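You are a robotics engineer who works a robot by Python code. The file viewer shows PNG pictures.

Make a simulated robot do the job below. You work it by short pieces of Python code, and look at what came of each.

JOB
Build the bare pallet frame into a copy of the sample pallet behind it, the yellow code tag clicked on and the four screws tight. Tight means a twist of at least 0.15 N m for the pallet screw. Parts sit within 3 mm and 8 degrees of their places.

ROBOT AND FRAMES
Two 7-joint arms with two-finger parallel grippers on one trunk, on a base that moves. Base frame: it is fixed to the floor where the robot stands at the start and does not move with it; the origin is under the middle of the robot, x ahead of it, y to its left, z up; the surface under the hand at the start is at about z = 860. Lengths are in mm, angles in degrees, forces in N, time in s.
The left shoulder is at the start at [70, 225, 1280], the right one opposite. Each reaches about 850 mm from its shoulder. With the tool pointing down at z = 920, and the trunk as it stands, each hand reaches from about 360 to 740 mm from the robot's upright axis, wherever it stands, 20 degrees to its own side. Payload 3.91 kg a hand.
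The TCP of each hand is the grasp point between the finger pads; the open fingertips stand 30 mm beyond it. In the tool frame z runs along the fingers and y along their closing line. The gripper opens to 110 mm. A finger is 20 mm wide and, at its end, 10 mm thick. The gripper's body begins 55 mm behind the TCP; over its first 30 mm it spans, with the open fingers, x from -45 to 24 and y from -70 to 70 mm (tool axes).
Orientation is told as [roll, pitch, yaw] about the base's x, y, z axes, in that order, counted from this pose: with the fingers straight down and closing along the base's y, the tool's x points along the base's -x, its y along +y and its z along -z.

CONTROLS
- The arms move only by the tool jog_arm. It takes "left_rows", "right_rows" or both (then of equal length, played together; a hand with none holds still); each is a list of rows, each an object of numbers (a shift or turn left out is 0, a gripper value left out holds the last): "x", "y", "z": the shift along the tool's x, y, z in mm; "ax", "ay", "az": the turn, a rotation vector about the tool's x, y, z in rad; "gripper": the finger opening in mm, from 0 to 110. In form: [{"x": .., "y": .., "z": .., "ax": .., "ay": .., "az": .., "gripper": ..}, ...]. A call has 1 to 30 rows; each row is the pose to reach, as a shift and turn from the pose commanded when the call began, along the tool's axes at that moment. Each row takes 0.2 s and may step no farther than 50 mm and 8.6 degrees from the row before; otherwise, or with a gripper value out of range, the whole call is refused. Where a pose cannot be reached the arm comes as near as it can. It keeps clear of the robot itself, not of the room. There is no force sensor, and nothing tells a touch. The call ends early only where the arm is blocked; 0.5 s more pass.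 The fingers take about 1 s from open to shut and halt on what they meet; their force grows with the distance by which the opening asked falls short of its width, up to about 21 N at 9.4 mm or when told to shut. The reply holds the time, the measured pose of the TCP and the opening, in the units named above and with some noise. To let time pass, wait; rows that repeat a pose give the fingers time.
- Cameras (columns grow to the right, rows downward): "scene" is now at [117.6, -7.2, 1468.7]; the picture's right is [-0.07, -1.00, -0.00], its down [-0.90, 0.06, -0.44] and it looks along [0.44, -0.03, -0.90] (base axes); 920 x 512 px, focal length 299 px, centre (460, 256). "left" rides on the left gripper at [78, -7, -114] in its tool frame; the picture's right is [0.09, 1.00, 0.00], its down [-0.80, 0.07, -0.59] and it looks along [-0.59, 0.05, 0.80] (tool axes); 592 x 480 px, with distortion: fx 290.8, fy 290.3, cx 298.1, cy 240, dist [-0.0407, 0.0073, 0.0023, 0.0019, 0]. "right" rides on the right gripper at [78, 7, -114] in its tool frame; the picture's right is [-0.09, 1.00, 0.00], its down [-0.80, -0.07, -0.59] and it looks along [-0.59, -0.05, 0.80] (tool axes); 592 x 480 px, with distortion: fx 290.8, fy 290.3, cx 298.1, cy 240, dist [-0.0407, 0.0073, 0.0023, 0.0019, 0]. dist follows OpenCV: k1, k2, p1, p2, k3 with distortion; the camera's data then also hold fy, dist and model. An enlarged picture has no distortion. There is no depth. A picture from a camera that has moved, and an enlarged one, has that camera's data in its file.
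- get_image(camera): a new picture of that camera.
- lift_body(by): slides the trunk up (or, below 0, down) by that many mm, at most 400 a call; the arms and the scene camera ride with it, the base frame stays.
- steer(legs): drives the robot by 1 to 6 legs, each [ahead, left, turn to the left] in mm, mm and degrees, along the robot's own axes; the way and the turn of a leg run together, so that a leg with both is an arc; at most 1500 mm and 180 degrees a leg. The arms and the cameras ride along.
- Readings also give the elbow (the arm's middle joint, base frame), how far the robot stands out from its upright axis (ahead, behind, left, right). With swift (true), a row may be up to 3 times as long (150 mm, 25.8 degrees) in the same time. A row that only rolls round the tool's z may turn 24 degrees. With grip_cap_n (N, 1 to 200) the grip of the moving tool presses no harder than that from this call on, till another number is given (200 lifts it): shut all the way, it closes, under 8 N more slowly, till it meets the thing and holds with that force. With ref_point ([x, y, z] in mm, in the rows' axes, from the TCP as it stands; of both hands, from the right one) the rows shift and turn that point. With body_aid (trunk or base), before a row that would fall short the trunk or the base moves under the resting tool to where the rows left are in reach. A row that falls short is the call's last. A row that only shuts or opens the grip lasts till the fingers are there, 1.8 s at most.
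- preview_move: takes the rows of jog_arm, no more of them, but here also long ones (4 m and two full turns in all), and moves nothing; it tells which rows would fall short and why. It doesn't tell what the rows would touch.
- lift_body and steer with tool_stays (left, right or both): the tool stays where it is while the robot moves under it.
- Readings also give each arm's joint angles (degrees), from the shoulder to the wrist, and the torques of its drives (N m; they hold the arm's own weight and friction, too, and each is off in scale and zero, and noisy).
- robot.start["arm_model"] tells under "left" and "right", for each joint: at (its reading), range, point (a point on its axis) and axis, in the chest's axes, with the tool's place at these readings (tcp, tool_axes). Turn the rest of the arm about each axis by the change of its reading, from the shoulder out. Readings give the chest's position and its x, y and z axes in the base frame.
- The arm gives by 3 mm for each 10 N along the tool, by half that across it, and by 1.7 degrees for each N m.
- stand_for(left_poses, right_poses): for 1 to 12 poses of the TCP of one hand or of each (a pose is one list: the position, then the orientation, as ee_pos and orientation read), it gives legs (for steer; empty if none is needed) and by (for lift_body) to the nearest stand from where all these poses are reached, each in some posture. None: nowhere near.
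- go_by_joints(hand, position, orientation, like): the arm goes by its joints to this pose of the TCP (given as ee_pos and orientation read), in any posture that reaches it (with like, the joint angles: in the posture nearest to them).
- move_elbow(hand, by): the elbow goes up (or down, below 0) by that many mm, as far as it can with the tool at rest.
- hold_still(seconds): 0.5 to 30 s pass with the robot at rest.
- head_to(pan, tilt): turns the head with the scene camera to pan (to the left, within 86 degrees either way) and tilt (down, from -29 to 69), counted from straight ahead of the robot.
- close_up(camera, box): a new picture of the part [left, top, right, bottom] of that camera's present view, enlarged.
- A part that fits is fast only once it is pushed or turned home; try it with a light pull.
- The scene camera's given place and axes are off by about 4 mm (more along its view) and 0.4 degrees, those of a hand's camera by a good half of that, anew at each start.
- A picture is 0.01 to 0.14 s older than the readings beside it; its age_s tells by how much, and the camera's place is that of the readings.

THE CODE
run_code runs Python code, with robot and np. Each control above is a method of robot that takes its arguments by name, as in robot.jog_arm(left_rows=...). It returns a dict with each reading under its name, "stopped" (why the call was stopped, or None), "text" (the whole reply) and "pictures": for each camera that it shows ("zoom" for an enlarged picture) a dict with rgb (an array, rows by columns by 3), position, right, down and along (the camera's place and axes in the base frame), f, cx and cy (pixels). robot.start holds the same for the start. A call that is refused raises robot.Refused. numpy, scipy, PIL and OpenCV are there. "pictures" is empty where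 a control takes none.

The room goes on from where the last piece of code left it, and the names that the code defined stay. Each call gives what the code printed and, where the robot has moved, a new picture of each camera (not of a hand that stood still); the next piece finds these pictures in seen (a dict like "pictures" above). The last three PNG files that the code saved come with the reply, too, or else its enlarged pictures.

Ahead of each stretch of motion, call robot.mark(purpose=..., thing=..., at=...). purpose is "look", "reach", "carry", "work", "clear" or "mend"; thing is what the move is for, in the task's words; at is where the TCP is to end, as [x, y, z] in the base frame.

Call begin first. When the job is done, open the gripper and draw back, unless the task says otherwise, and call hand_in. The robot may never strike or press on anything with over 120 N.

Request:
begin()

```text
The code runs in /workdir/runs/start0.
time_s: 0.0
left_ee_pos: [443.7, -27.5, 1212.6]
left_orientation: [0.1, 0.0, 0.0]
left_width: 109.7
left_joint angles: [152.9, -0.8, -130.4, 96.4, -40.0, 58.2, -169.1]
left_joint torques: [12.85, 6.36, 2.24, -7.55, 0.08, -0.08, 0.01]
left_elbow: [218.4, 207.0, 1543.5]
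right_ee_pos: [416.7, -470.7, 1119.5]
right_orientation: [0.1, 0.0, 0.1]
right_width: 110.0
right_joint angles: [-11.5, 123.3, 4.0, 101.6, -73.3, 29.8, 110.7]
right_joint torques: [10.15, 11.85, 6.15, -4.14, -0.08, 0.09, 0.0]
right_elbow: [123.8, -476.5, 1437.0]
trunk travel left (down, up): [-775.0, 165.0]
robot x, y, heading: [2.0, 6.2, 0.1]
stands out: [490.0, 265.0, 288.0, 552.0]
chest position: [5.0, -3.1, 1280.2]
chest axes: [[1.0, 0.0, -0.0034], [0.0, 1.0, 0.0022], [0.0034, -0.0022, 1.0]]
head pan, tilt: [-3.7, 63.7]
at 0 s; pictures: scene, right, left
```

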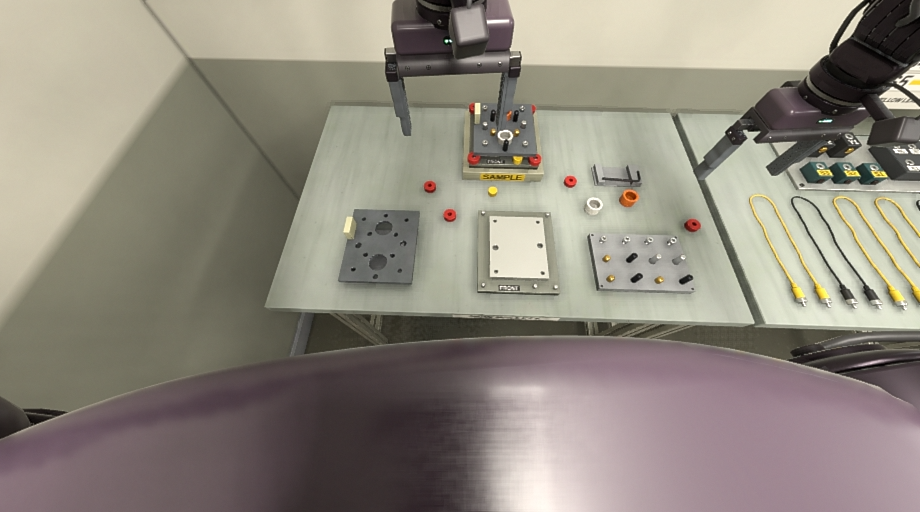

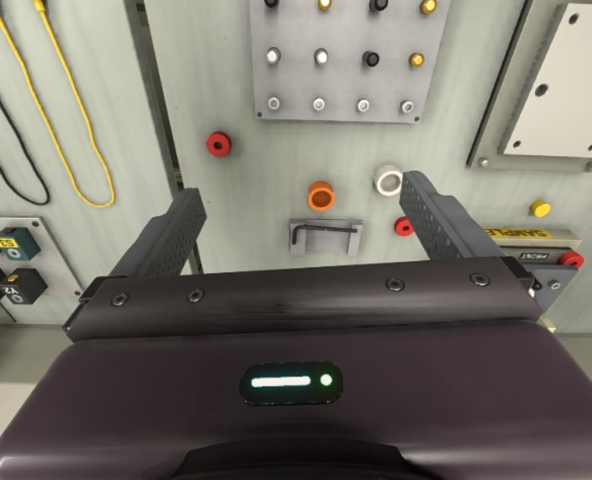

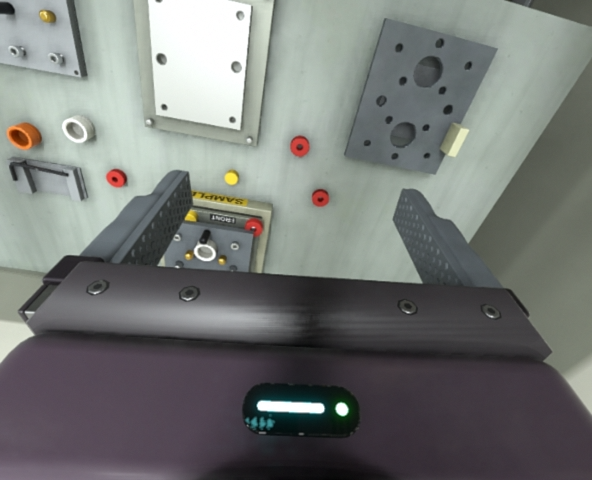

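```python
from PIL import Image
import pickle
print(robot.start.keys())
print(robot.start['arm_model'])
r=robot.close_up(camera='scene', box=[440,90,570,200])
print(r['text'])
print({k:(v if k!='rgb' else v.shape) for k,v in r['pictures']['zoom'].items()})
Z1=r['pictures']['zoom']
r=robot.close_up(camera='scene', box=[460,195,590,305]);Z2=r['pictures']['zoom']
r=robot.close_up(camera='scene', box=[320,195,450,305]);Z3=r['pictures']['zoom']
```

```text
dict_keys(['stopped', 'text', 'time_s', 'left_ee_pos', 'left_orientation', 'left_width', 'left_joint angles', 'left_joint torques', 'left_elbow', 'right_ee_pos', 'right_orientation', 'right_width', 'right_joint angles', 'right_joint torques', 'right_elbow', 'trunk travel left (down, up)', 'robot x, y, heading', 'stands out', 'chest position', 'chest axes', 'head pan, tilt', 'pictures', 'arm_model'])
{'left': {'at': [152.92, -0.84, -130.39, 96.36, -40.04, 58.2, -169.09], 'range': [[-66.0, 170.0], [-23.0, 147.0], [-147.0, 147.0], [2.0, 144.0], [-84.0, 84.0], [-115.0, 115.0], [-172.0, 172.0]], 'point': [[65.7, 157.8, 0.1], [65.7, 227.8, -0.1], [106.4, 226.6, 80.2], [212.8, 208.7, 261.5], [371.0, -8.8, 165.0], [433.8, -20.9, 125.9], [434.2, -21.1, 70.9]], 'axis': [[0.0, -1.0, 0.0022], [-0.8919, 0.001, 0.4522], [-0.4521, 0.0128, -0.8919], [0.6836, 0.6472, -0.3373], [-0.5128, 0.0971, -0.853], [0.1892, 0.9819, -0.002], [-0.0056, 0.0031, 1.0]], 'slides': [False, False, False, False, False, False, False], 'tcp': [434.9, -21.5, -64.1], 'tool_axes': [[-1.0, 0.0, -0.0056], [0.0, 1.0, -0.0031], [0.0056, -0.0031, -1.0]]}, 'right': {'at': [-11.51, 123.28, 3.98, 101.57, -73.29, 29.78, 110.75], 'range': [[-66.0, 170.0], [-23.0, 147.0], [-147.0, 147.0], [2.0, 144.0], [-84.0, 84.0], [-115.0, 115.0], [-172.0, 172.0]], 'point': [[65.7, -152.2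, 0.7], [65.7, -222.2, 0.9], [75.4, -297.4, 49.5], [117.8, -472.0, 160.1], [394.0, -429.9, 100.4], [407.6, -464.9, 35.5], [407.9, -465.1, -19.5]], 'axis': [[0.0, -1.0, 0.0022], [-0.9805, 0.0004, 0.1963], [0.1077, -0.8349, 0.5398], [0.0956, 0.5491, 0.8302], [0.3039, -0.8104, 0.501], [0.9354, 0.3537, 0.0047], [0.0061, -0.0029, -1.0]], 'slides': [False, False, False, False, False, False, False], 'tcp': [408.7, -465.5, -154.5], 'tool_axes': [[-1.0, 0.0006, -0.0061], [0.0006, 1.0, -0.0029], [0.0061, -0.0029, -1.0]]}}
4.65 times; it has an f, cx and cy of its own
{'position': array([ 117.6,   -7.2, 1468.7]), 'right': array([-0.0651, -0.9979, -0.0019]), 'down': array([-0.8961,  0.0593, -0.4399]), 'along': array([ 0.4391, -0.0269, -0.8981]), 'f': 1393.6, 'cx': 250.5, 'cy': 772.7, 'age_s': 0.026, 'rgb': (512, 920, 3)}
at 0 s; pictures: 002_zoom.png, 003_zoom.png, 004_zoom.png
```

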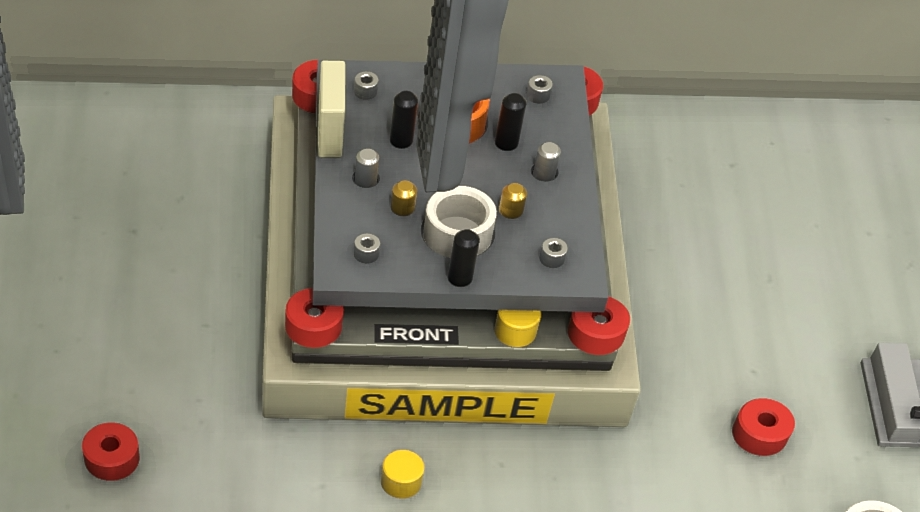

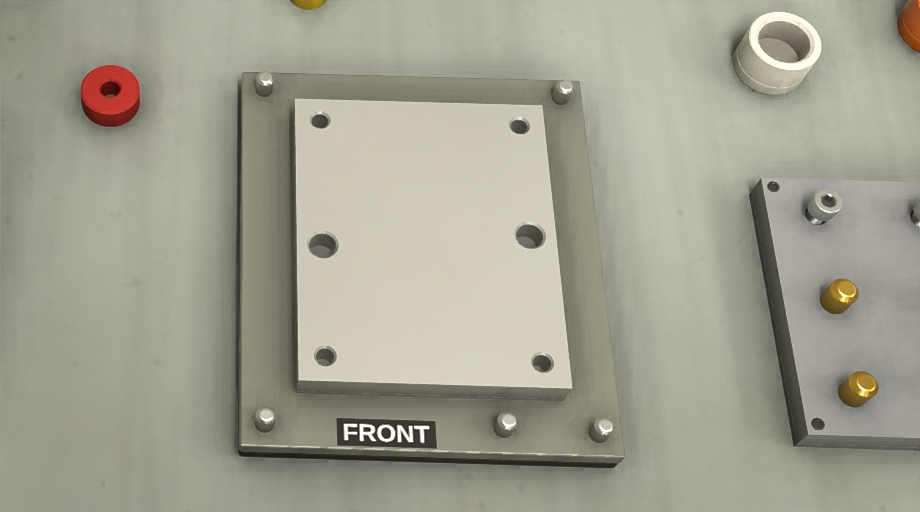

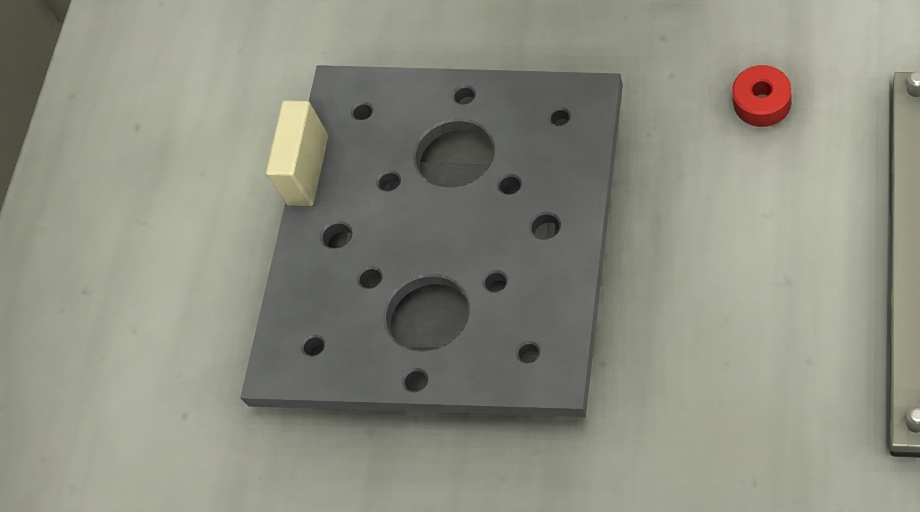

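```python
r=robot.close_up(camera='scene', box=[575,220,705,300]);Z4=r['pictures']['zoom']
r=robot.close_up(camera='scene', box=[560,150,710,240]);Z5=r['pictures']['zoom']
r=robot.close_up(camera='left', box=[140,175,290,285]);Z6=r['pictures']['zoom']
```

```text
at 0 s; pictures: 005_zoom.png, 006_zoom.png, 007_zoom.png
```

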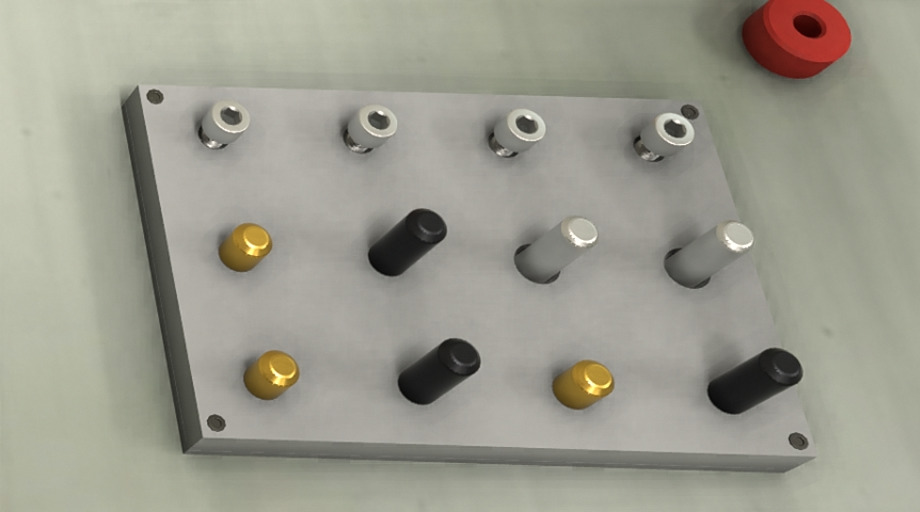

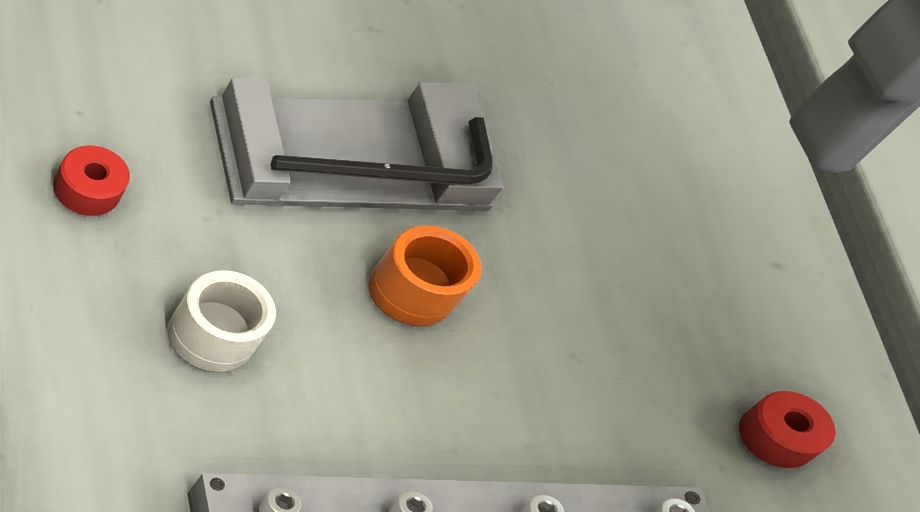

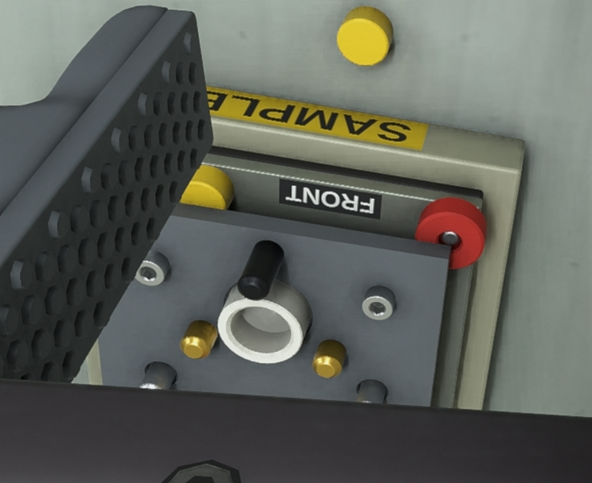

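```python
import cv2, os
from scipy.spatial.transform import Rotation as Rot
from scipy.optimize import least_squares
np.set_printoptions(precision=2,suppress=True,linewidth=160)
print({k:(v if k!='rgb' else v.shape) for k,v in robot.start['pictures']['left'].items()})
print({k:(v if k!='rgb' else v.shape) for k,v in robot.start['pictures']['scene'].items()})
print({k:(v if k!='rgb' else v.shape) for k,v in Z6.items()})
def ray(p,u,v):
    if p.get('dist') is not None and np.any(np.array(p['dist'])!=0):
        K=np.array([[p['f'],0,p['cx']],[0,p.get('fy',p['f']),p['cy']],[0,0,1.]])
        x,y=cv2.undistortPoints(np.array([[[u,v]]],float),K,np.array(p['dist'],float))[0,0]
    else:
        x=(u-p['cx'])/p['f'];y=(v-p['cy'])/p.get('fy',p['f'])
    d=np.array(p['along'])+x*np.array(p['right'])+y*np.array(p['down'])
    return np.array(p['position'],float),d/np.linalg.norm(d)
def hit(p,u,v,z):
    o,d=ray(p,u,v);return o+d*(z-o[2])/d[2]
def proj(p,X):
    q=np.array(X,float)-np.array(p['position']);x=q@np.array(p['right']);y=q@np.array(p['down']);z=q@np.array(p['along'])
    x=x/z;y=y/z
    if p.get('dist') is not None:
        k1,k2,p1,p2,k3=p['dist'];r2=x*x+y*y;s=1+k1*r2+k2*r2*r2+k3*r2**3
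        x,y=x*s+2*p1*x*y+p2*(r2+2*x*x),y*s+p1*(r2+2*y*y)+2*p2*x*y
    return np.stack([p['cx']+p['f']*x,p['cy']+p.get('fy',p['f'])*y],-1)
def tri(*obs):
    A=np.zeros((3,3));b=np.zeros(3);R=[]
    for p,u,v in obs:
        o,d=ray(p,u,v);M=np.eye(3)-np.outer(d,d);A+=M;b+=M@o;R.append((o,M))
    X=np.linalg.solve(A,b);return X,[round(float(np.linalg.norm(M@(X-o))),2) for o,M in R]
def cu(cam,box):
    return robot.close_up(camera=cam,box=[int(round(b)) for b in box])['pictures']['zoom']
L1=cu('left',[120,0,290,150]);L2=cu('left',[330,10,510,180]);R1=cu('right',[240,0,460,135])
```

```text
{'position': array([ 365.9,  -34. , 1327.6]), 'right': array([-0.09,  1.  ,  0.  ]), 'down': array([0.8 , 0.07, 0.59]), 'along': array([ 0.59,  0.05, -0.81]), 'f': 290.8, 'cx': 298.1, 'cy': 240.0, 'fy': 290.3, 'dist': array([-0.04,  0.01,  0.  ,  0.  ,  0.  ]), 'model': 'radial', 'age_s': 0.02, 'rgb': (480, 592, 3)}
{'position': array([ 117.6,   -7.2, 1468.7]), 'right': array([-0.07, -1.  , -0.  ]), 'down': array([-0.9 ,  0.06, -0.44]), 'along': array([ 0.44, -0.03, -0.9 ]), 'f': 299.4, 'cx': 460.0, 'cy': 256.0, 'age_s': 0.026, 'rgb': (512, 920, 3)}
{'position': array([ 365.9,  -34. , 1327.6]), 'right': array([-0.09,  1.  ,  0.  ]), 'down': array([0.8 , 0.07, 0.59]), 'along': array([ 0.59,  0.05, -0.81]), 'f': 1125.8, 'cx': 623.3, 'cy': 281.7, 'age_s': 0.02, 'rgb': (483, 592, 3)}
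at 0 s; pictures: 008_zoom.png, 009_zoom.png, 010_zoom.png
```

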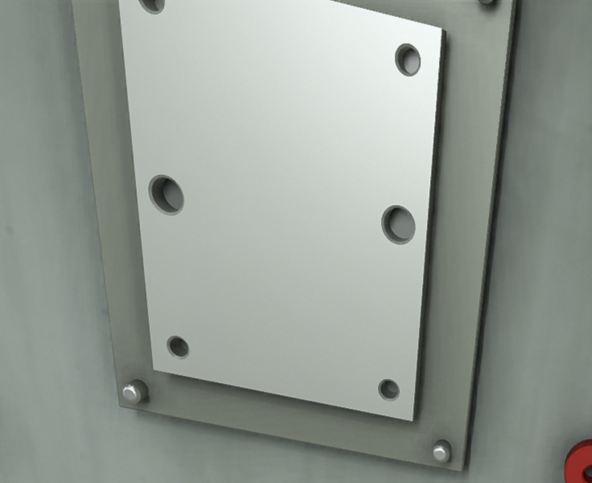

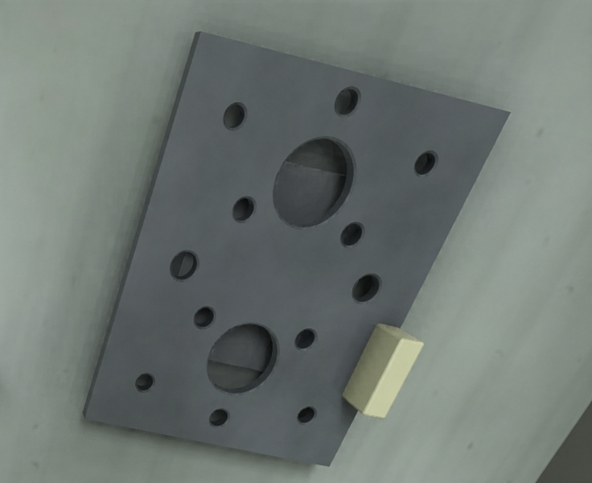

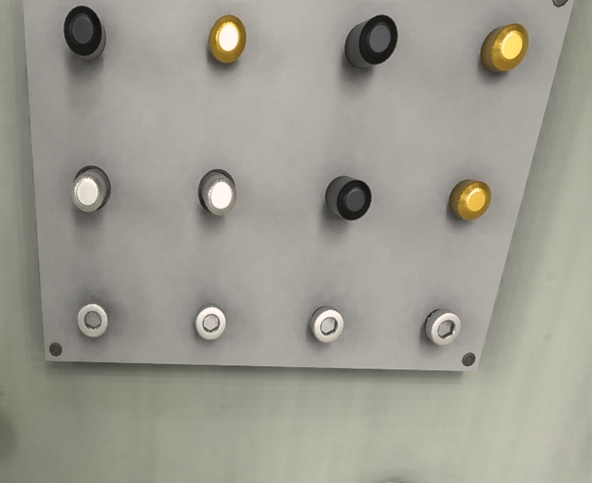

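```python
def T(name,*obs):
    X,e=tri(*obs);print(name,X,e);return X
T('BL',(Z2,320,120),(L1,388,389));T('BR',(Z2,520,126),(L1,177,346));T('ML',(Z2,323,245),(L1,398,224));T('MR',(Z2,530,236),(L1,166,194));T('FL',(Z2,325,356),(L1,407,60))
T('postBL',(Z2,265,78),(L1,441,454));T('postBR',(Z2,566,87),(L1,130,394))
T('baseBL',(Z2,243,72),(L1,463,471));T('baseBR',(Z2,579,81),(L1,120,407))
T('wBL',(Z2,295,99),(L1,413,421));T('wBR',(Z2,542,105),(L1,153,370));T('wFL',(Z2,298,380),(L1,442,29))
print('plate')
T('BL',(Z3,317,66),(L2,331,465));T('BR',(Z3,621,74),(L2,87,415));T('FL',(Z3,241,399),(L2,510,113));T('FR',(Z3,585,409),(L2,199,31))
for n,a,b in [('sBL',(362,111),(306,415)),('bc',(464,95),(218,417)),('sBR',(560,117),(144,382)),('pBL',(389,181),(305,338)),('pBR',(510,184),(204,317)),('dL',(337,235),(367,287)),('dR',(546,226),(183,265)),('pFL',(370,278),(351,233)),('pFR',(496,281),(244,208)),('sFL',(313,346),(426,162)),('sFR',(528,352),(234,115)),('fc',(416,380),(347,101)),('bushB',(454,153),(242,358)),('bushF',(428,313),(313,182))]:
    T(n,(Z3,*a),(L2,*b))
T('flagtop BR',(Z3,309,101),(L2,384,417));T('flagtop FL',(Z3,267,175),(L2,423,343))
print('rack')
for n,a,b in [('s1',(231,115),(446,329)),('s2',(378,120),(328,326)),('s3',(526,125),(211,324)),('s4',(674,129),(93,321)),('g1',(255,238),(476,200)),('b1',(428,223),(351,199)),('d1',(580,231),(219,195)),('d2',(736,236),(87,191)),('g2',(282,366),(512,44)),('b2',(463,353),(379,37)),('g3',(598,376),(227,36)),('b3',(783,363),(82,27)),('c1',(155,96),(469,359)),('c2',(690,112),(55,349))]:
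    T(n,(Z4,*a),(R1,*b))
R2=cu('right',[270,160,420,270]);R3=cu('right',[450,130,592,300]);L3=cu('left',[0,100,140,215])
```

```text
BL [ 474.53 -111.28  907.07] [4.35, 4.35]
BR [ 462.81 -203.18  911.5 ] [3.37, 3.37]
ML [ 409.37 -105.08  903.14] [3.96, 3.96]
MR [ 406.15 -198.44  907.48] [3.29, 3.29]
FL [355.05 -99.75 901.28] [3.93, 3.93]
postBL [504.56 -88.43 900.14] [4.33, 4.33]
postBR [ 486.44 -230.76  906.73] [3.21, 3.21]
baseBL [515.52 -79.02 890.1 ] [4.19, 4.19]
baseBR [ 495.5  -241.28  897.55] [3.09, 3.09]
wBL [ 488.72 -100.93  904.45] [4.18, 4.18]
wBR [ 473.64 -215.57  911.94] [3.39, 3.39]
wFL [344.72 -86.56 900.3 ] [3.78, 3.78]
plate
BL [539.92 212.42 883.57] [3.8, 3.8]
BR [516.58  56.56 896.98] [4.33, 4.33]
FL [359.79 229.12 887.08] [3.35, 3.35]
FR [342.86  74.14 893.95] [3.87, 3.87]
sBL [510.96 186.9  883.81] [4.41, 4.41]
bc [515.77 135.6  885.98] [4.9, 4.9]
sBR [498.08  87.09 889.26] [4.83, 4.83]
pBL [467.72 169.57 887.42] [4.44, 4.44]
pBR [460.83 110.57 890.52] [4.51, 4.51]
dL [439.33 192.18 888.43] [4.0, 4.0]
dR [436.56  92.71 891.35] [4.59, 4.59]
pFL [415.39 174.41 888.65] [4.48, 4.48]
pFR [408.46 115.32 892.74] [4.19, 4.19]
sFL [382.28 197.84 889.51] [4.01, 4.01]
sFR [371.66  99.31 893.4 ] [4.5, 4.5]
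fc [361.98 149.73 891.61] [3.98, 3.98]
bushB [480.96 138.47 888.23] [4.81, 4.81]
bushF [394.96 146.18 890.75] [4.25, 4.25]
flagtop BR [491.88 201.76 927.54] [0.56, 0.56]
flagtop FL [458.82 218.59 913.65] [3.65, 3.65]
rack
s1 [ 421.68 -346.53  889.85] [2.08, 2.08]
s2 [ 416.06 -396.37  890.37] [2.16, 2.16]
s3 [ 410.36 -445.58  891.83] [1.87, 1.87]
s4 [ 404.58 -494.38  893.59] [1.94, 1.94]
g1 [ 375.24 -341.57  889.89] [1.54, 1.54]
b1 [ 370.16 -392.27  903.39] [2.26, 2.26]
d1 [ 364.34 -441.07  903.39] [1.98, 1.98]
d2 [ 358.46 -489.36  905.8 ] [1.75, 1.75]
g2 [ 329.14 -336.87  890.8 ] [1.36, 1.36]
b2 [ 324.06 -386.75  906.  ] [1.48, 1.48]
g3 [ 318.35 -436.1   893.17] [1.27, 1.27]
b3 [ 313.19 -484.33  908.73] [1.56, 1.56]
c1 [ 438.51 -329.81  875.87] [2.05, 2.05]
c2 [ 417.11 -513.71  880.51] [2.28, 2.28]
at 0 s; pictures: 011_zoom.png, 012_zoom.png, 013_zoom.png
```

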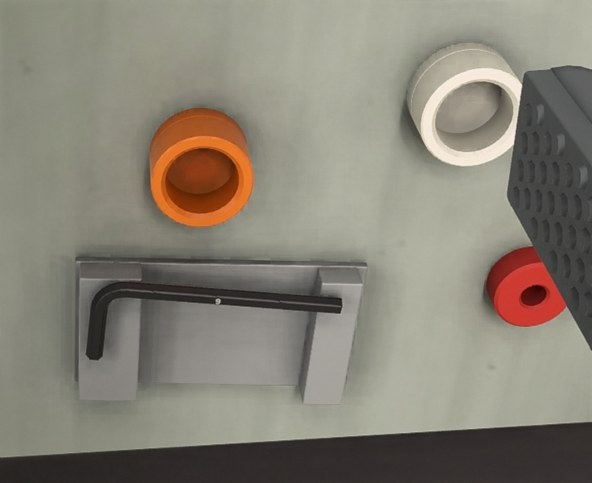

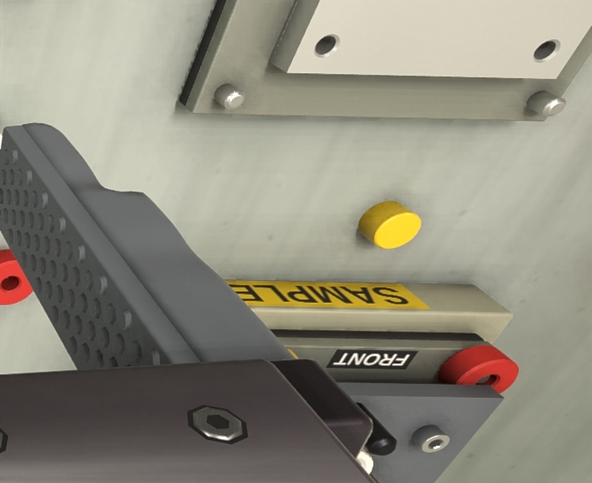

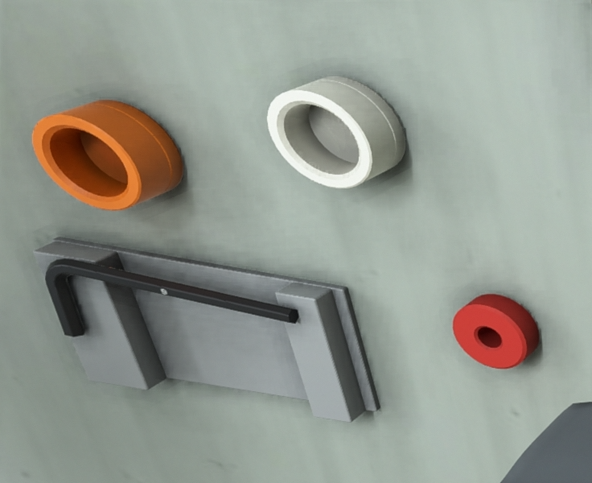

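```python
rs=[robot.get_image(camera='left') for i in range(6)]
print(rs[0]['text']);print(rs[0].keys())
for r in rs:
    p=r['pictures']['left'];print(np.round(p['position'],3).tolist(),np.round(p['along'],4).tolist(),r.get('left_ee_pos'),r.get('left_joint torques'))
print(np.array(robot.start['pictures']['left']['dist']).tolist())
print(robot.preview_move(left_rows=[dict(x=-50,y=0,z=200)])['text'])
```

```text
taken
dict_keys(['stopped', 'text', 'taken', 'pictures'])
[365.9, -34.0, 1327.6] [0.5902, 0.0528, -0.8055] None None
[365.9, -34.0, 1327.6] [0.5902, 0.0528, -0.8055] None None
[365.9, -34.0, 1327.6] [0.5902, 0.0528, -0.8055] None None
[365.9, -34.0, 1327.6] [0.5902, 0.0528, -0.8055] None None
[365.9, -34.0, 1327.6] [0.5902, 0.0528, -0.8055] None None
[365.9, -34.0, 1327.6] [0.5902, 0.0528, -0.8055] None None
[-0.0407, 0.0073, 0.0023, 0.0019, 0.0]
every row is in reach
at 0 s; pictures: scene
```

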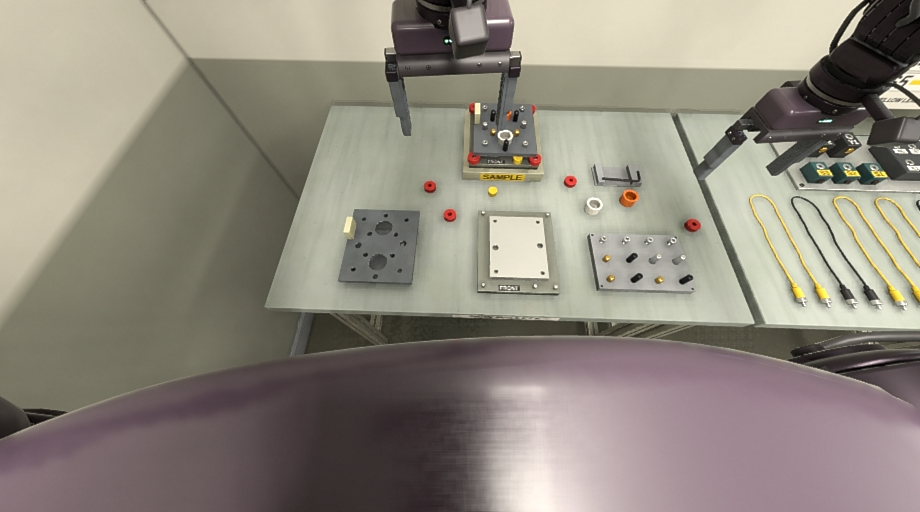

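```python
FL1=cu('left',[130,150,230,250]);FL2=cu('left',[370,165,470,265])
FR1=cu('right',[140,165,240,265]);FR2=cu('right',[380,150,480,250])
def tile(ps,name):
    Image.fromarray(np.hstack([p if isinstance(p,np.ndarray) else p['rgb'] for p in ps])).save(name)
tile([FL1,FL2],'fl.png');tile([FR1,FR2],'fr.png')
def Rtool(o):
    return Rot.from_euler('xyz',o,degrees=True).as_matrix()@np.diag([-1.,1,-1])
S=robot.start
for h,ps in (('left',(FL1,FL2)),('right',(FR1,FR2))):
    R=Rtool(S[h+'_orientation']);t=np.array(S[h+'_ee_pos'])
    p=ps[0];print(h,R.T@(p['position']-t),np.round(R.T@p['right'],4).tolist(),np.round(R.T@p['down'],4).tolist(),np.round(R.T@p['along'],4).tolist())
    for p,s in zip(ps,(-1,1)):
        for X in ([10,55*s,30],[-10,55*s,30],[10,65*s,30]):
            print(X,proj(p,t+R@np.array(X)))
```

```text
left [  77.8    -6.3  -115.01] [0.0869, 0.9962, 0.0] [-0.8026, 0.0699, -0.5924] [-0.5902, 0.0514, 0.8056]
[10, -55, 30] [378.84 125.38]
[-10, -55, 30] [398.82 279.8 ]
[10, -65, 30] [288.47 118.12]
[10, 55, 30] [187.64 128.71]
[-10, 55, 30] [140.97 273.77]
[10, 65, 30] [271.76 135.47]
right [  77.19    7.74 -114.79] [-0.0894, 0.996, 0.0007] [-0.8025, -0.0717, -0.5924] [-0.59, -0.0535, 0.8056]
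[10, -55, 30] [329.31 127.29]
[-10, -55, 30] [377.12 272.37]
[10, -65, 30] [245.35 134.24]
[10, 55, 30] [140.55 120.26]
[-10, 55, 30] [121.5  276.04]
[10, 65, 30] [231.6  112.73]
at 0 s; pictures: fl.png, fr.png
```

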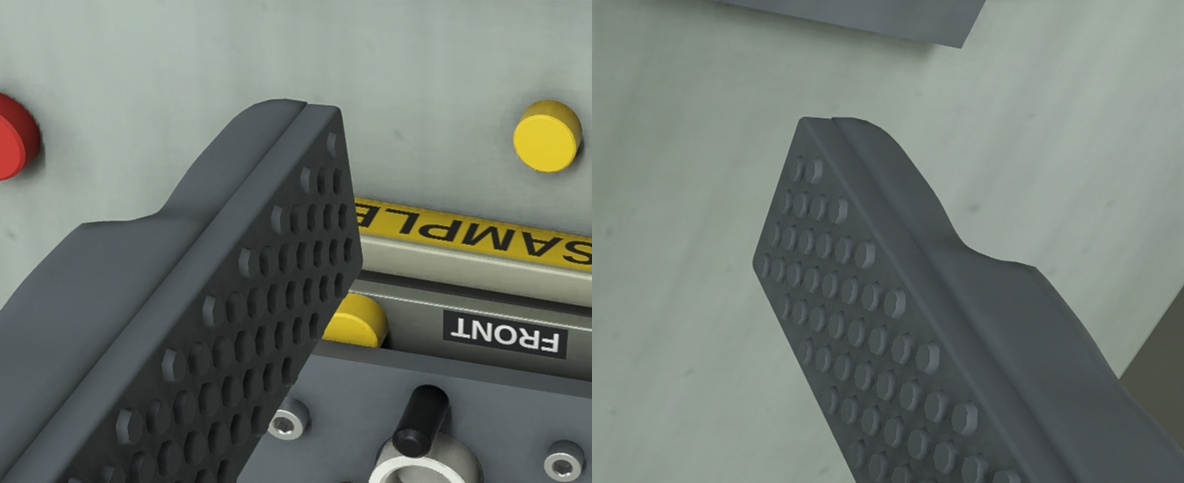

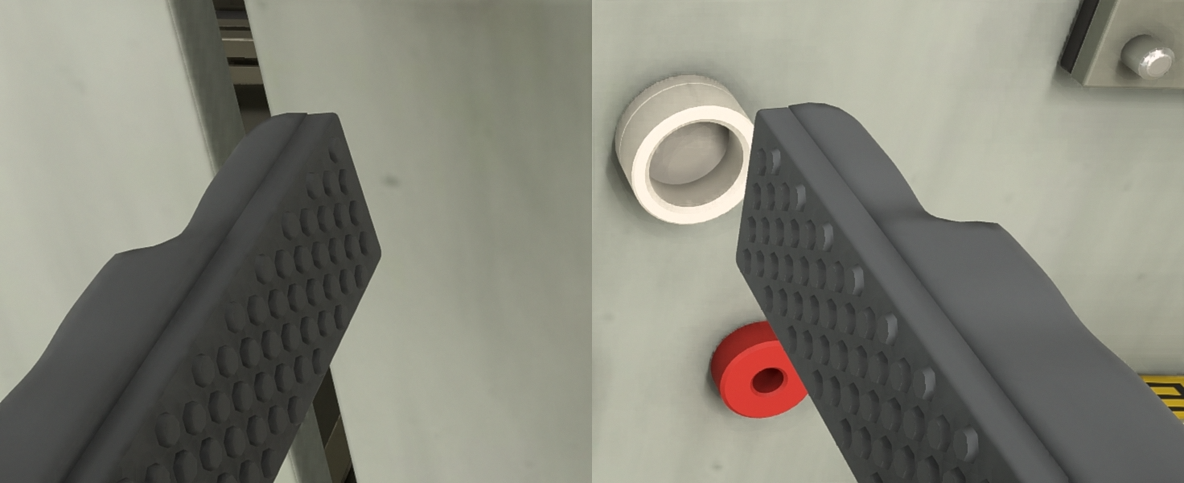

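```python
from scipy.sparse import lil_matrix
OBS=[]   # (pic, name, u, v, sigma_px)
def tag(p,cam,pose):
    p['cam']=cam;p['pose']=pose;return p
for p in (Z1,Z2,Z3,Z4,Z5):tag(p,'scene','s0')
for p in (Z6,L1,L2,L3,FL1,FL2):tag(p,'left','l0')
for p in (R1,R2,R3,FR1,FR2):tag(p,'right','r0')
def ob(p,d,s=1.2):
    for n,(u,v) in d.items():OBS.append((p,n,u,v,s))
ob(Z2,dict(fBL=(320,120),fBR=(520,126),fML=(323,245),fMR=(530,236),fFL=(325,356),fFR=(542,362),postBL=(265,78),postBR=(566,87),postFL=(265,415),postFR=(604,426),postT=(508,420),baseBL=(243,72),baseBR=(579,81),wBL=(295,99),wBR=(542,105),wFL=(298,380),wFR=(572,388)))
ob(L1,dict(fBL=(388,389),fBR=(177,346),fML=(398,224),fMR=(166,194),fFL=(407,60),postBL=(441,454),postBR=(130,394),baseBL=(463,471),baseBR=(120,407),wBL=(413,421),wBR=(153,370),wFL=(442,29)))
ob(R3,dict(fBR=(327,45),fBL=(546,49),postBR=(234,99),postBL=(555,105),wBR=(287,73),wBL=(556,79),tag=(397,227)))
ob(Z1,dict(tag=(403,466),bumpA=(110,443),bumpC=(767,419)));ob(Z6,dict(tag=(362,38)))
for n,a,b in [('cBL',(317,66),(331,465)),('cBR',(621,74),(87,415)),('cFL',(241,399),(510,113)),('cFR',(585,409),(199,31)),('sBL',(362,111),(306,415)),('bc',(464,95),(218,417)),('sBR',(560,117),(144,382)),('pBL',(389,181),(305,338)),('pBR',(510,184),(204,317)),('dL',(337,235),(367,287)),('dR',(546,226),(183,265)),('pFL',(370,278),(351,233)),('pFR',(496,281),(244,208)),('sFL',(313,346),(426,162)),('sFR',(528,352),(234,115)),('fc',(416,380),(347,101)),('bushB',(454,153),(242,358)),('bushF',(428,313),(313,182))]:
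    ob(Z3,{'P0'+n:a});ob(L2,{'P0'+n:b})
for n,a,b in [('s1',(231,115),(446,329)),('s2',(378,120),(328,326)),('s3',(526,125),(211,324)),('s4',(674,129),(93,321)),('g1',(255,238),(476,200)),('b1',(428,223),(351,199)),('d1',(580,231),(219,195)),('d2',(736,236),(87,191)),('g2',(282,366),(512,44)),('b2',(463,353),(379,37)),('g3',(598,376),(227,36)),('b3',(783,363),(82,27)),('rc1',(155,96),(469,359)),('rc2',(690,112),(55,349))]:
    ob(Z4,{n:a});ob(R1,{n:b})
ob(Z5,dict(bumpC=(97,171),bumpD=(797,421),white=(230,302),orange=(437,260),key6=(387,166)))
ob(R2,dict(bumpC=(534,294),white=(470,117),orange=(202,181),key6=(218,301)))
ob(L3,dict(bumpC=(488,336),white=(319,139),orange=(87,161),key6=(164,292)))
ob(Z2,dict(bumpB=(110,88)))
pl=tag(robot.start['pictures']['left'],'left','l0');pr=tag(robot.start['pictures']['right'],'right','r0')
ob(pl,dict(bumpA=(320.5,198.5),bumpB=(300.3,146.5)),0.8);ob(pr,dict(bumpD=(217.5,144.5)),0.8)
ZG=[['fBL','fBR','fML','fMR','fFL','fFR','wBL','wBR','wFL','wFR'],['postBL','postBR','postFL','postFR'],['baseBL','baseBR'],
    ['P0'+n for n in 'cBL cBR cFL cFR sBL bc sBR pBL pBR dL dR pFL pFR sFL sFR fc bushB bushF'.split()],['s1','s2','s3','s4'],['g1','g2','g3'],['b1','b2','b3'],['d1','d2'],['rc1','rc2'],['bumpA','bumpB','bumpC','bumpD'],['white','orange']]
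ZG.append(['postFR','postT'])
# finger observations: (pic, sign, near(+1)/far(-1), u, v, width)
FOBS=[(FL1,-1,1,341,106,110),(FL1,-1,-1,363,264,110),(FL2,1,1,208,116,110),(FL2,1,-1,160,264,110),(FR1,-1,1,336,113,110),(FR1,-1,-1,382,255,110),(FR2,1,1,165,109,110),(FR2,1,-1,144,262,110)]
def nominal(h):
    s=1 if h=='left' else -1
    r=np.array([0.0872*s,0.9962,0]);a=np.array([-0.590,0.0516*s,0.8057]);a/=np.linalg.norm(a);d=np.cross(a,r)
    return np.array([78.,-7*s,-114]),np.stack([r,d,a],1)
CAMS=['scene','left','right']
CAL={c:np.zeros(7) for c in CAMS};POSE={};PTS={};FG=np.array([0,30,10.])
def corr(p,cal=None,dp=None):
    cal=CAL[p['cam']] if cal is None else cal
    dp=POSE.get(p.get('pose'),np.zeros(6)) if dp is None else dp
    M=np.stack([p['right'],p['down'],p['along']],1);U,_,V=np.linalg.svd(M);M=U@V
    pos=np.array(p['position'])+M@cal[:3]+dp[:3]
    M2=Rot.from_rotvec(np.radians(dp[3:])).as_matrix()@M@Rot.from_rotvec(np.radians(cal[3:6])).as_matrix()
    q={k:v for k,v in p.items()};q.update(position=pos,right=M2[:,0],down=M2[:,1],along=M2[:,2],f=p['f']*(1+cal[6]/100),fy=p.get('fy',p['f'])*(1+cal[6]/100));return q
def toolpic(p):
    t,M=nominal(p['cam']);q=dict(p);q.update(position=t,right=M[:,0],down=M[:,1],along=M[:,2],pose=None);return q
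def BA(fsig=0.5,verbose=True,psig=(0.4,0.08)):
    global FG
    names=sorted({o[1] for o in OBS});poses=sorted({o[0]['pose'] for o in OBS})
    for n in names:
        if n not in PTS:
            os_=[(corr(o[0]),o[2],o[3]) for o in OBS if o[1]==n]
            PTS[n]=tri(*os_)[0] if len({o[0]['pose'] for o in os_})>1 else hit(*os_[0],885)
    x0=np.concatenate([CAL[c] for c in CAMS]+[FG]+[POSE.get(k,np.zeros(6)) for k in poses]+[PTS[n] for n in names])
    ip={k:24+6*i for i,k in enumerate(poses)};b=24+6*len(poses);ix={n:b+3*i for i,n in enumerate(names)}
    groups={}
    for o in OBS:groups.setdefault(id(o[0]),[]).append(o)
    def res(x):
        r=[];cal={c:x[7*i:7*i+7] for i,c in enumerate(CAMS)};fg=x[21:24]
        for g in groups.values():
            p=g[0][0];q=corr(p,cal[p['cam']],x[ip[p['pose']]:ip[p['pose']]+6])
            X=np.array([x[ix[o[1]]:ix[o[1]]+3] for o in g]);r.append(((proj(q,X)-np.array([o[2:4] for o in g]))/np.array([[o[4]] for o in g])).ravel())
        for p,s,nf,u,v,w in FOBS:
            q=corr(toolpic(p),cal[p['cam']],np.zeros(6));r.append((proj(q,[nf*fg[2],s*(w/2+fg[0]),fg[1]])-[u,v])/2.)
        r.append((fg-[0,30,10])/[1,0.7,0.7])
        for c in CAMS:
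            k=1 if c=='scene' else 0.6
            r.append(cal[c]/np.array([3*k,3*k,7*k,0.35*k,0.35*k,0.35*k,fsig]))
        for k in poses:r.append(x[ip[k]:ip[k]+6]/np.repeat(psig,3))
        for g in ZG:
            z=np.array([x[ix[n]+2] for n in g if n in ix]);
            if len(z):r.append((z-z.mean())/0.15)
        r.append(np.array([(x[ix[n]+2]-885)/60 for n in names]))
        return np.concatenate(r)
    s=least_squares(res,x0,loss='soft_l1',f_scale=2.,x_scale='jac',max_nfev=40);x=s.x
    for i,c in enumerate(CAMS):CAL[c]=x[7*i:7*i+7]
    FG=x[21:24]
    for k in poses:POSE[k]=x[ip[k]:ip[k]+6]
    for n in names:PTS[n]=x[ix[n]:ix[n]+3]
    if verbose:
        print('cost',s.cost,len(s.fun),'FG',FG)
        for c in CAMS:print(c,CAL[c])
        for o in OBS:
            e=proj(corr(o[0]),PTS[o[1]])-o[2:4]
            if np.linalg.norm(e)>3*o[4]:print('  big',o[0]['pose'],o[1],e)
BA()
for n in PTS:print(n,PTS[n])
print(POSE)
```

```text
cost 35.926458022855556 413 FG [ 0.82 30.14  9.72]
scene [ 3.17 -1.66  6.41 -0.04  0.23  0.37  0.35]
left [ 1.31  1.14  6.26 -0.08  0.07 -0.04  0.1 ]
right [-1.16  2.11  0.92 -0.18  0.01 -0.16 -0.32]
  big s0 white [2.08 3.35]
P0bc [515.29 129.57 891.9 ]
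P0bushB [482.26 133.19 891.9 ]
P0bushF [398.52 141.84 891.91]
P0cBL [537.71 203.18 891.91]
P0cBR [521.21  53.92 891.92]
P0cFL [363.49 221.88 891.89]
P0cFR [347.36  71.62 891.9 ]
P0dL [441.61 186.   891.91]
P0dR [439.56  89.14 891.9 ]
P0fc [366.15 145.73 891.91]
P0pBL [469.04 163.39 891.9 ]
P0pBR [463.25 106.44 891.9 ]
P0pFL [418.18 168.81 891.9 ]
P0pFR [412.24 111.89 891.91]
P0sBL [509.71 178.74 891.9 ]
P0sBR [499.31  82.94 891.9 ]
P0sFL [385.89 192.25 891.91]
P0sFR [375.91  96.37 891.91]
b1 [ 370.92 -393.68  903.25]
b2 [ 325.19 -388.68  903.35]
b3 [ 314.31 -487.54  903.34]
baseBL [525.54 -82.66 873.23]
baseBR [ 508.08 -251.91  873.22]
bumpA [609.69  29.17 872.7 ]
bumpB [521.13 -15.08 872.7 ]
bumpC [ 600.07 -323.14  872.68]
bumpD [ 451.75 -575.98  872.7 ]
d1 [ 365.52 -443.24  900.7 ]
d2 [ 359.97 -492.72  900.73]
fBL [ 483.47 -115.58  890.46]
fBR [ 473.16 -211.14  890.49]
fFL [ 360.28 -102.41  890.47]
fFR [ 350.18 -197.88  890.47]
fML [ 415.72 -108.28  890.47]
fMR [ 413.39 -204.61  890.47]
g1 [ 376.11 -343.51  889.55]
g2 [ 330.28 -338.73  889.58]
g3 [ 319.54 -438.48  889.59]
key6 [ 587.34 -445.1   880.67]
orange [ 534.94 -449.34  881.82]
postBL [513.34 -91.99 884.89]
postBR [ 497.59 -239.94  884.88]
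postFL [336.38 -73.19 884.89]
postFR [ 320.34 -220.94  884.89]
postT [ 326.2  -179.46  884.89]
rc1 [ 438.92 -332.05  876.11]
rc2 [ 418.82 -517.2   876.11]
s1 [ 422.34 -348.65  889.41]
s2 [ 416.86 -398.37  889.39]
s3 [ 411.49 -447.99  889.4 ]
s4 [ 406.16 -497.63  889.4 ]
tag [ 582.61 -124.76  872.07]
wBL [ 497.16 -104.53  890.47]
wBR [ 484.46 -224.11  890.49]
wFL [349.75 -88.89 890.47]
wFR [ 336.96 -208.65  890.47]
white [ 518.85 -357.68  881.78]
{'l0': array([-0.04,  0.07,  0.05,  0.01, -0.01,  0.  ]), 'r0': array([ 0.01, -0.02, -0.05,  0.  , -0.01,  0.01]), 's0': array([ 0.03, -0.05, -0.  , -0.  ,  0.  , -0.02])}
at 0 s; pictures: none, as the robot has not moved
```

```python
AM=robot.start['arm_model']
ST=dict(robot.start)
def RY(yaw):return Rtool([0,0,yaw])
CMD={h:(np.array(ST[h+'_ee_pos'],float),Rtool(ST[h+'_orientation'])) for h in ('left','right')}
def fk(h,q,st=None):
    st=ST if st is None else st
    m=AM[h];R=np.eye(3);t=np.zeros(3);pts=[]
    for i in range(7):
        a=np.array(m['axis'][i]);a=a/np.linalg.norm(a);p=np.array(m['point'][i]);pts.append(R@p+t)
        Ri=Rot.from_rotvec(a*np.radians(q[i]-m['at'][i])).as_matrix()
        t=R@(p-Ri@p)+t;R=R@Ri
    C=np.array(st['chest axes']).T;c=np.array(st['chest position'])
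    return c+C@(R@np.array(m['tcp'])+t),C@R@np.array(m['tool_axes']).T,[c+C@p for p in pts]
def torow(h,p,R,g=None):
    p0,R0=CMD[h];d=R0.T@(np.array(p,float)-p0);w=Rot.from_matrix(R0.T@R).as_rotvec()
    r=dict(x=float(d[0]),y=float(d[1]),z=float(d[2]),ax=float(w[0]),ay=float(w[1]),az=float(w[2]))
    if g is not None:r['gripper']=float(g)
    return r
def prev(h,wps):
    return robot.preview_move(**{h+'_rows':[torow(h,w[:3],RY(w[3])) for w in wps]})['text']
# frame coordinates
fc=np.mean([PTS[n] for n in ('fBL','fBR','fFL','fFR')],0);v=PTS['fBL']+PTS['fBR']-PTS['fFL']-PTS['fFR'];fy=np.degrees(np.arctan2(v[1],v[0]));print(fc,fy)
Rz=lambda a:Rot.from_euler('z',a,degrees=True).as_matrix()
for n in PTS:
    if n[0] in 'fw' and n!='white' or n.startswith(('post','base')):print(n,Rz(fy).T@(PTS[n]-fc))
pc=np.mean([PTS['P0'+n] for n in ('sBL','sBR','sFL','sFR')],0);v=PTS['P0sBL']+PTS['P0sBR']-PTS['P0sFL']-PTS['P0sFR'];py=np.degrees(np.arctan2(v[1],v[0]));print(pc,py)
for n in PTS:
    if n.startswith('P0'):print(n,Rz(py).T@(PTS[n]-pc))
print('L1',prev('left',[(521,-15,960,-6),(521,-15,892,-6),(521,-15,940,-6),(336,-73,940,-6),(336,-73,900,-6),(336,-73,940,-6),(610,29,940,-6),(610,29,892,-6),(513,-92,940,-6),(513,-92,900,-6),(583,-125,940,-6),(583,-125,892,-6),(326,-179,940,-6),(326,-179,900,-6)]))
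print('L2',prev('left',[(440,137,980,-96),(440,137,912,-96),(440,137,960,-96),(416,-157,960,-96),(416,-157,920,-96)]))
print('L3',prev('left',[(440,137,980,84),(440,137,912,84),(440,137,960,84),(416,-157,960,84),(416,-157,920,84)]))
print('R1',prev('right',[(600,-323,960,-6),(600,-323,892,-6),(497,-240,940,-6),(497,-240,900,-6),(452,-576,960,-6),(452,-576,892,-6),(320,-221,940,-6),(320,-221,900,-6),(314,-487,950,-6),(314,-487,915,-6),(360,-102,960,-6),(360,-102,925,-6),(483,-115,925,-6),(535,-449,895,-6),(583,-125,892,-6),(326,-179,900,-6)]))
```

```text
[ 416.77 -156.75  890.47] -6.126944584401013
baseBL [100.24  85.28 -17.25]
baseBR [100.94 -84.87 -17.26]
fBL [61.92 48.06 -0.01]
fBR [ 61.87 -48.06   0.01]
fFL [-61.97  48.    -0.  ]
fFR [-61.82 -48.    -0.  ]
fML [-6.22 48.09 -0.  ]
fMR [  1.74 -47.94  -0.01]
postBL [89.11 74.7  -5.59]
postBR [ 89.24 -74.09  -5.59]
postFL [-88.86  74.5   -5.59]
postFR [-89.03 -74.11  -5.59]
postT [-87.63 -32.25  -5.59]
wBL [74.36 60.51 -0.  ]
wBR [ 74.49 -59.75   0.01]
wFL [-73.89  60.32  -0.01]
wFR [-73.82 -60.12  -0.  ]
[442.71 137.57 891.9 ] -6.2189876645520314
P0bc [73.02 -0.1  -0.  ]
P0bushB [39.8  -0.08 -0.  ]
P0bushF [-44.39  -0.55   0.  ]
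P0cBL [87.34 75.51  0.01]
P0cBR [ 87.11 -74.66   0.01]
P0cFL [-87.88  75.23  -0.01]
P0cFR [-87.64 -75.89  -0.  ]
P0dL [-6.34 48.02  0.01]
P0dR [  2.12 -48.5   -0.  ]
P0fc [-76.99  -0.19   0.01]
P0pBL [23.38 28.51  0.  ]
P0pBR [ 23.8  -28.72   0.  ]
P0pFL [-27.76  28.4   -0.  ]
P0pFR [-27.5  -28.83   0.01]
P0sBL [62.15 48.18 -0.  ]
P0sBR [ 62.19 -48.18  -0.01]
P0sFL [-62.4   48.2    0.01]
P0sFR [-61.94 -48.2    0.  ]
L1 left hand would fall short: row 1, 2, 3, 7, 8, 9, 10, 11, 12, 13, 14 (row 1: joint 3, 7 at its end (1 is at the shoulder); short by 45.0 mm and 1.0 degrees; the last pose is in reach with the trunk moved by -100.0 mm; with body_aid the robot looks for a place from which the rows are in reach)
L2 left hand would fall short: row 1, 2, 3, 4, 5 (row 1: joint 3, 7 at its end (1 is at the shoulder); short by 232.0 mm and 78.0 degrees; another posture of the arm reaches the last pose; with body_aid the robot looks for a place from which the rows are in reach)
L3 every row is in reach
R1 right hand would fall short: row 1, 2, 3, 4, 11, 12, 13, 14, 15, 16 (row 1: joint 1, 2 at its end (1 is at the shoulder); short by 33.0 mm and 1.0 degrees; another posture of the arm reaches the last pose; with body_aid the robot looks for a place from which the rows are in reach)
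at 0 s; pictures: scene
```

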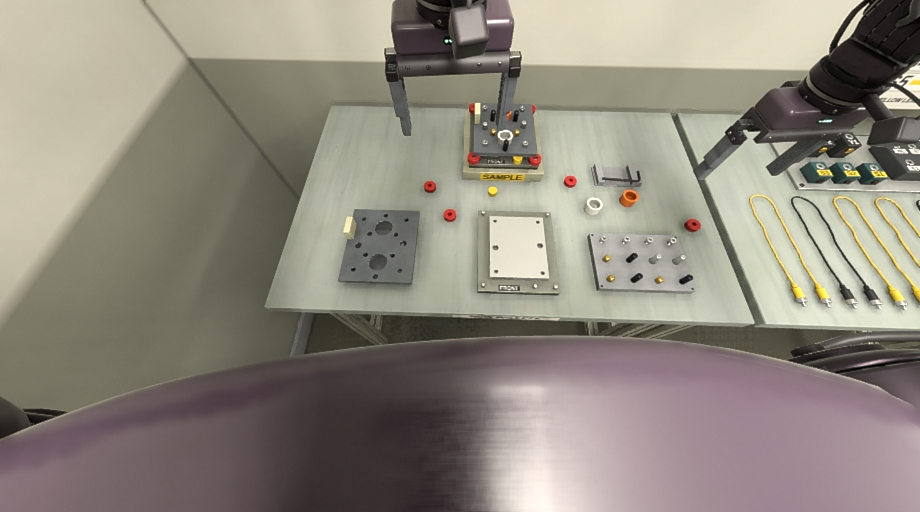

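```python
def rv(a,th):
    K=np.array([[0,-a[2],a[1]],[a[2],0,-a[0]],[-a[1],a[0],0]]);return np.eye(3)+np.sin(th)*K+(1-np.cos(th))*K@K
AX={h:[np.array(a)/np.linalg.norm(a) for a in AM[h]['axis']] for h in AM};PT={h:np.array(AM[h]['point']) for h in AM};RG={h:np.array(AM[h]['range']) for h in AM}
def fkj(h,q,c):
    m=AM[h];R=np.eye(3);t=np.zeros(3);P=[];A=[]
    for i in range(7):
        a=AX[h][i];p=PT[h][i];P.append(R@p+t+c);A.append(R@a)
        Ri=rv(a,np.radians(q[i]-m['at'][i]));t=R@(p-Ri@p)+t;R=R@Ri
    x=R@np.array(m['tcp'])+t+c;P=np.array(P);A=np.array(A)
    J=np.vstack([np.cross(A,x-P).T,A.T*200])*np.pi/180
    return x,R@np.array(m['tool_axes']).T,J,P
def ik(h,p,R,q0,c,it=60,center=0.15,free7=False):
    q=np.array(q0,float);lo,hi=RG[h].T
    if free7:lo=lo.copy();hi=hi.copy();lo[6]=-1000;hi[6]=1000
    for k in range(it):
        x,Rc,J,P=fkj(h,q,c);e=np.r_[p-x,Rot.from_matrix(R@Rc.T).as_rotvec()*200]
        Ji=J.T@np.linalg.inv(J@J.T+0.05*np.eye(6));g=-(1/np.maximum(hi-q,2)**2-1/np.maximum(q-lo,2)**2);g=g*3000*center*(k<it-8)
        g=np.clip(g,-4,4)
        dq=Ji@e+(np.eye(7)-Ji@J)@g;dq*=min(1,20/max(1e-9,np.abs(dq).max()));q=np.clip(q+dq,lo,hi)
    x,Rc,J,P=fkj(h,q,c);e=np.r_[p-x,Rot.from_matrix(R@Rc.T).as_rotvec()*200]
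    return q,np.linalg.norm(e),np.minimum(q-lo,hi-q).min(),P[3]
rng=np.random.default_rng(0)
c0=np.array(ST['chest position'])
def sols(h,p,yaw,c,n=14):
    out=[]
    for k in range(n):
        q,e,m,el=ik(h,np.array(p,float),RY(yaw),rng.uniform(*RG[h].T),c,center=1,free7=True)
        q[6]=(q[6]+180)%360-180
        if e<1 and not any(np.abs(q-o[0]).max()<25 for o in out):out.append((q,m,el))
    return out
import time;t0=time.time()
for dz in (0,-120):
  for h,p in (('right',(416,-157,915)),('right',(360,-420,915)),('left',(416,-100,900))):
    print(dz,h,p)
    for q,m,el in sols(h,p,-6,c0+[0,0,dz]):print('   ',np.round(q),round(m),np.round(el))
print(time.time()-t0)
```

```text
0 right (416, -157, 915)
    [  86.   41. -105.  108.  -74.   -8.  162.] 10 [ 308. -409. 1259.]
0 right (360, -420, 915)
    [123.   9. 146. 115.  24.  11. 164.] 1 [ 326. -281. 1430.]
    [  99.  -14.  120.  111.   61.   -1. -178.] 9 [ 364. -170. 1318.]
    [  -6.    9.   24.  114.   26. -115.  -41.] 0 [  57. -280.  986.]
    [ 74.  86. -93. 109. -72.  -7. 118.] 12 [ 109. -523. 1269.]
    [107.  -9. 128. 112.  52.   3. 177.] 14 [ 360. -194. 1355.]
    [-37. 113.   2. 112. -49.   4. 128.] 29 [ 156. -502. 1364.]
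0 left (416, -100, 900)
    [  86.   -7. -108.   75.  -72.    1.  168.] 12 [ 365.  167. 1254.]
    [  20.  -11.  -51.   85.   29. -108.   17.] 7 [ 181.  151. 1010.]
-120 right (416, -157, 915)
    [ 105.   43. -104.  116.  -81.    8.  169.] 3 [ 297. -415. 1218.]
-120 right (360, -420, 915)
    [128. -12. 124. 121.  51.  21. 171.] 11 [ 311. -178. 1336.]
    [ -8. 123. -11. 120. -57.  19. 131.] 24 [ 111. -479. 1318.]
    [145.   2. 140. 123.  23.  26. 161.] 7 [ 254. -249. 1398.]
-120 left (416, -100, 900)
    [ 116.   -9. -118.   89.  -58.   27. -177.] 14 [ 338.  159. 1281.]
    [ 107.   -6. -109.   86.  -71.   19.  177.] 13 [ 355.  172. 1243.]
1.5417559146881104
at 0 s; pictures: none, as the robot has not moved
```

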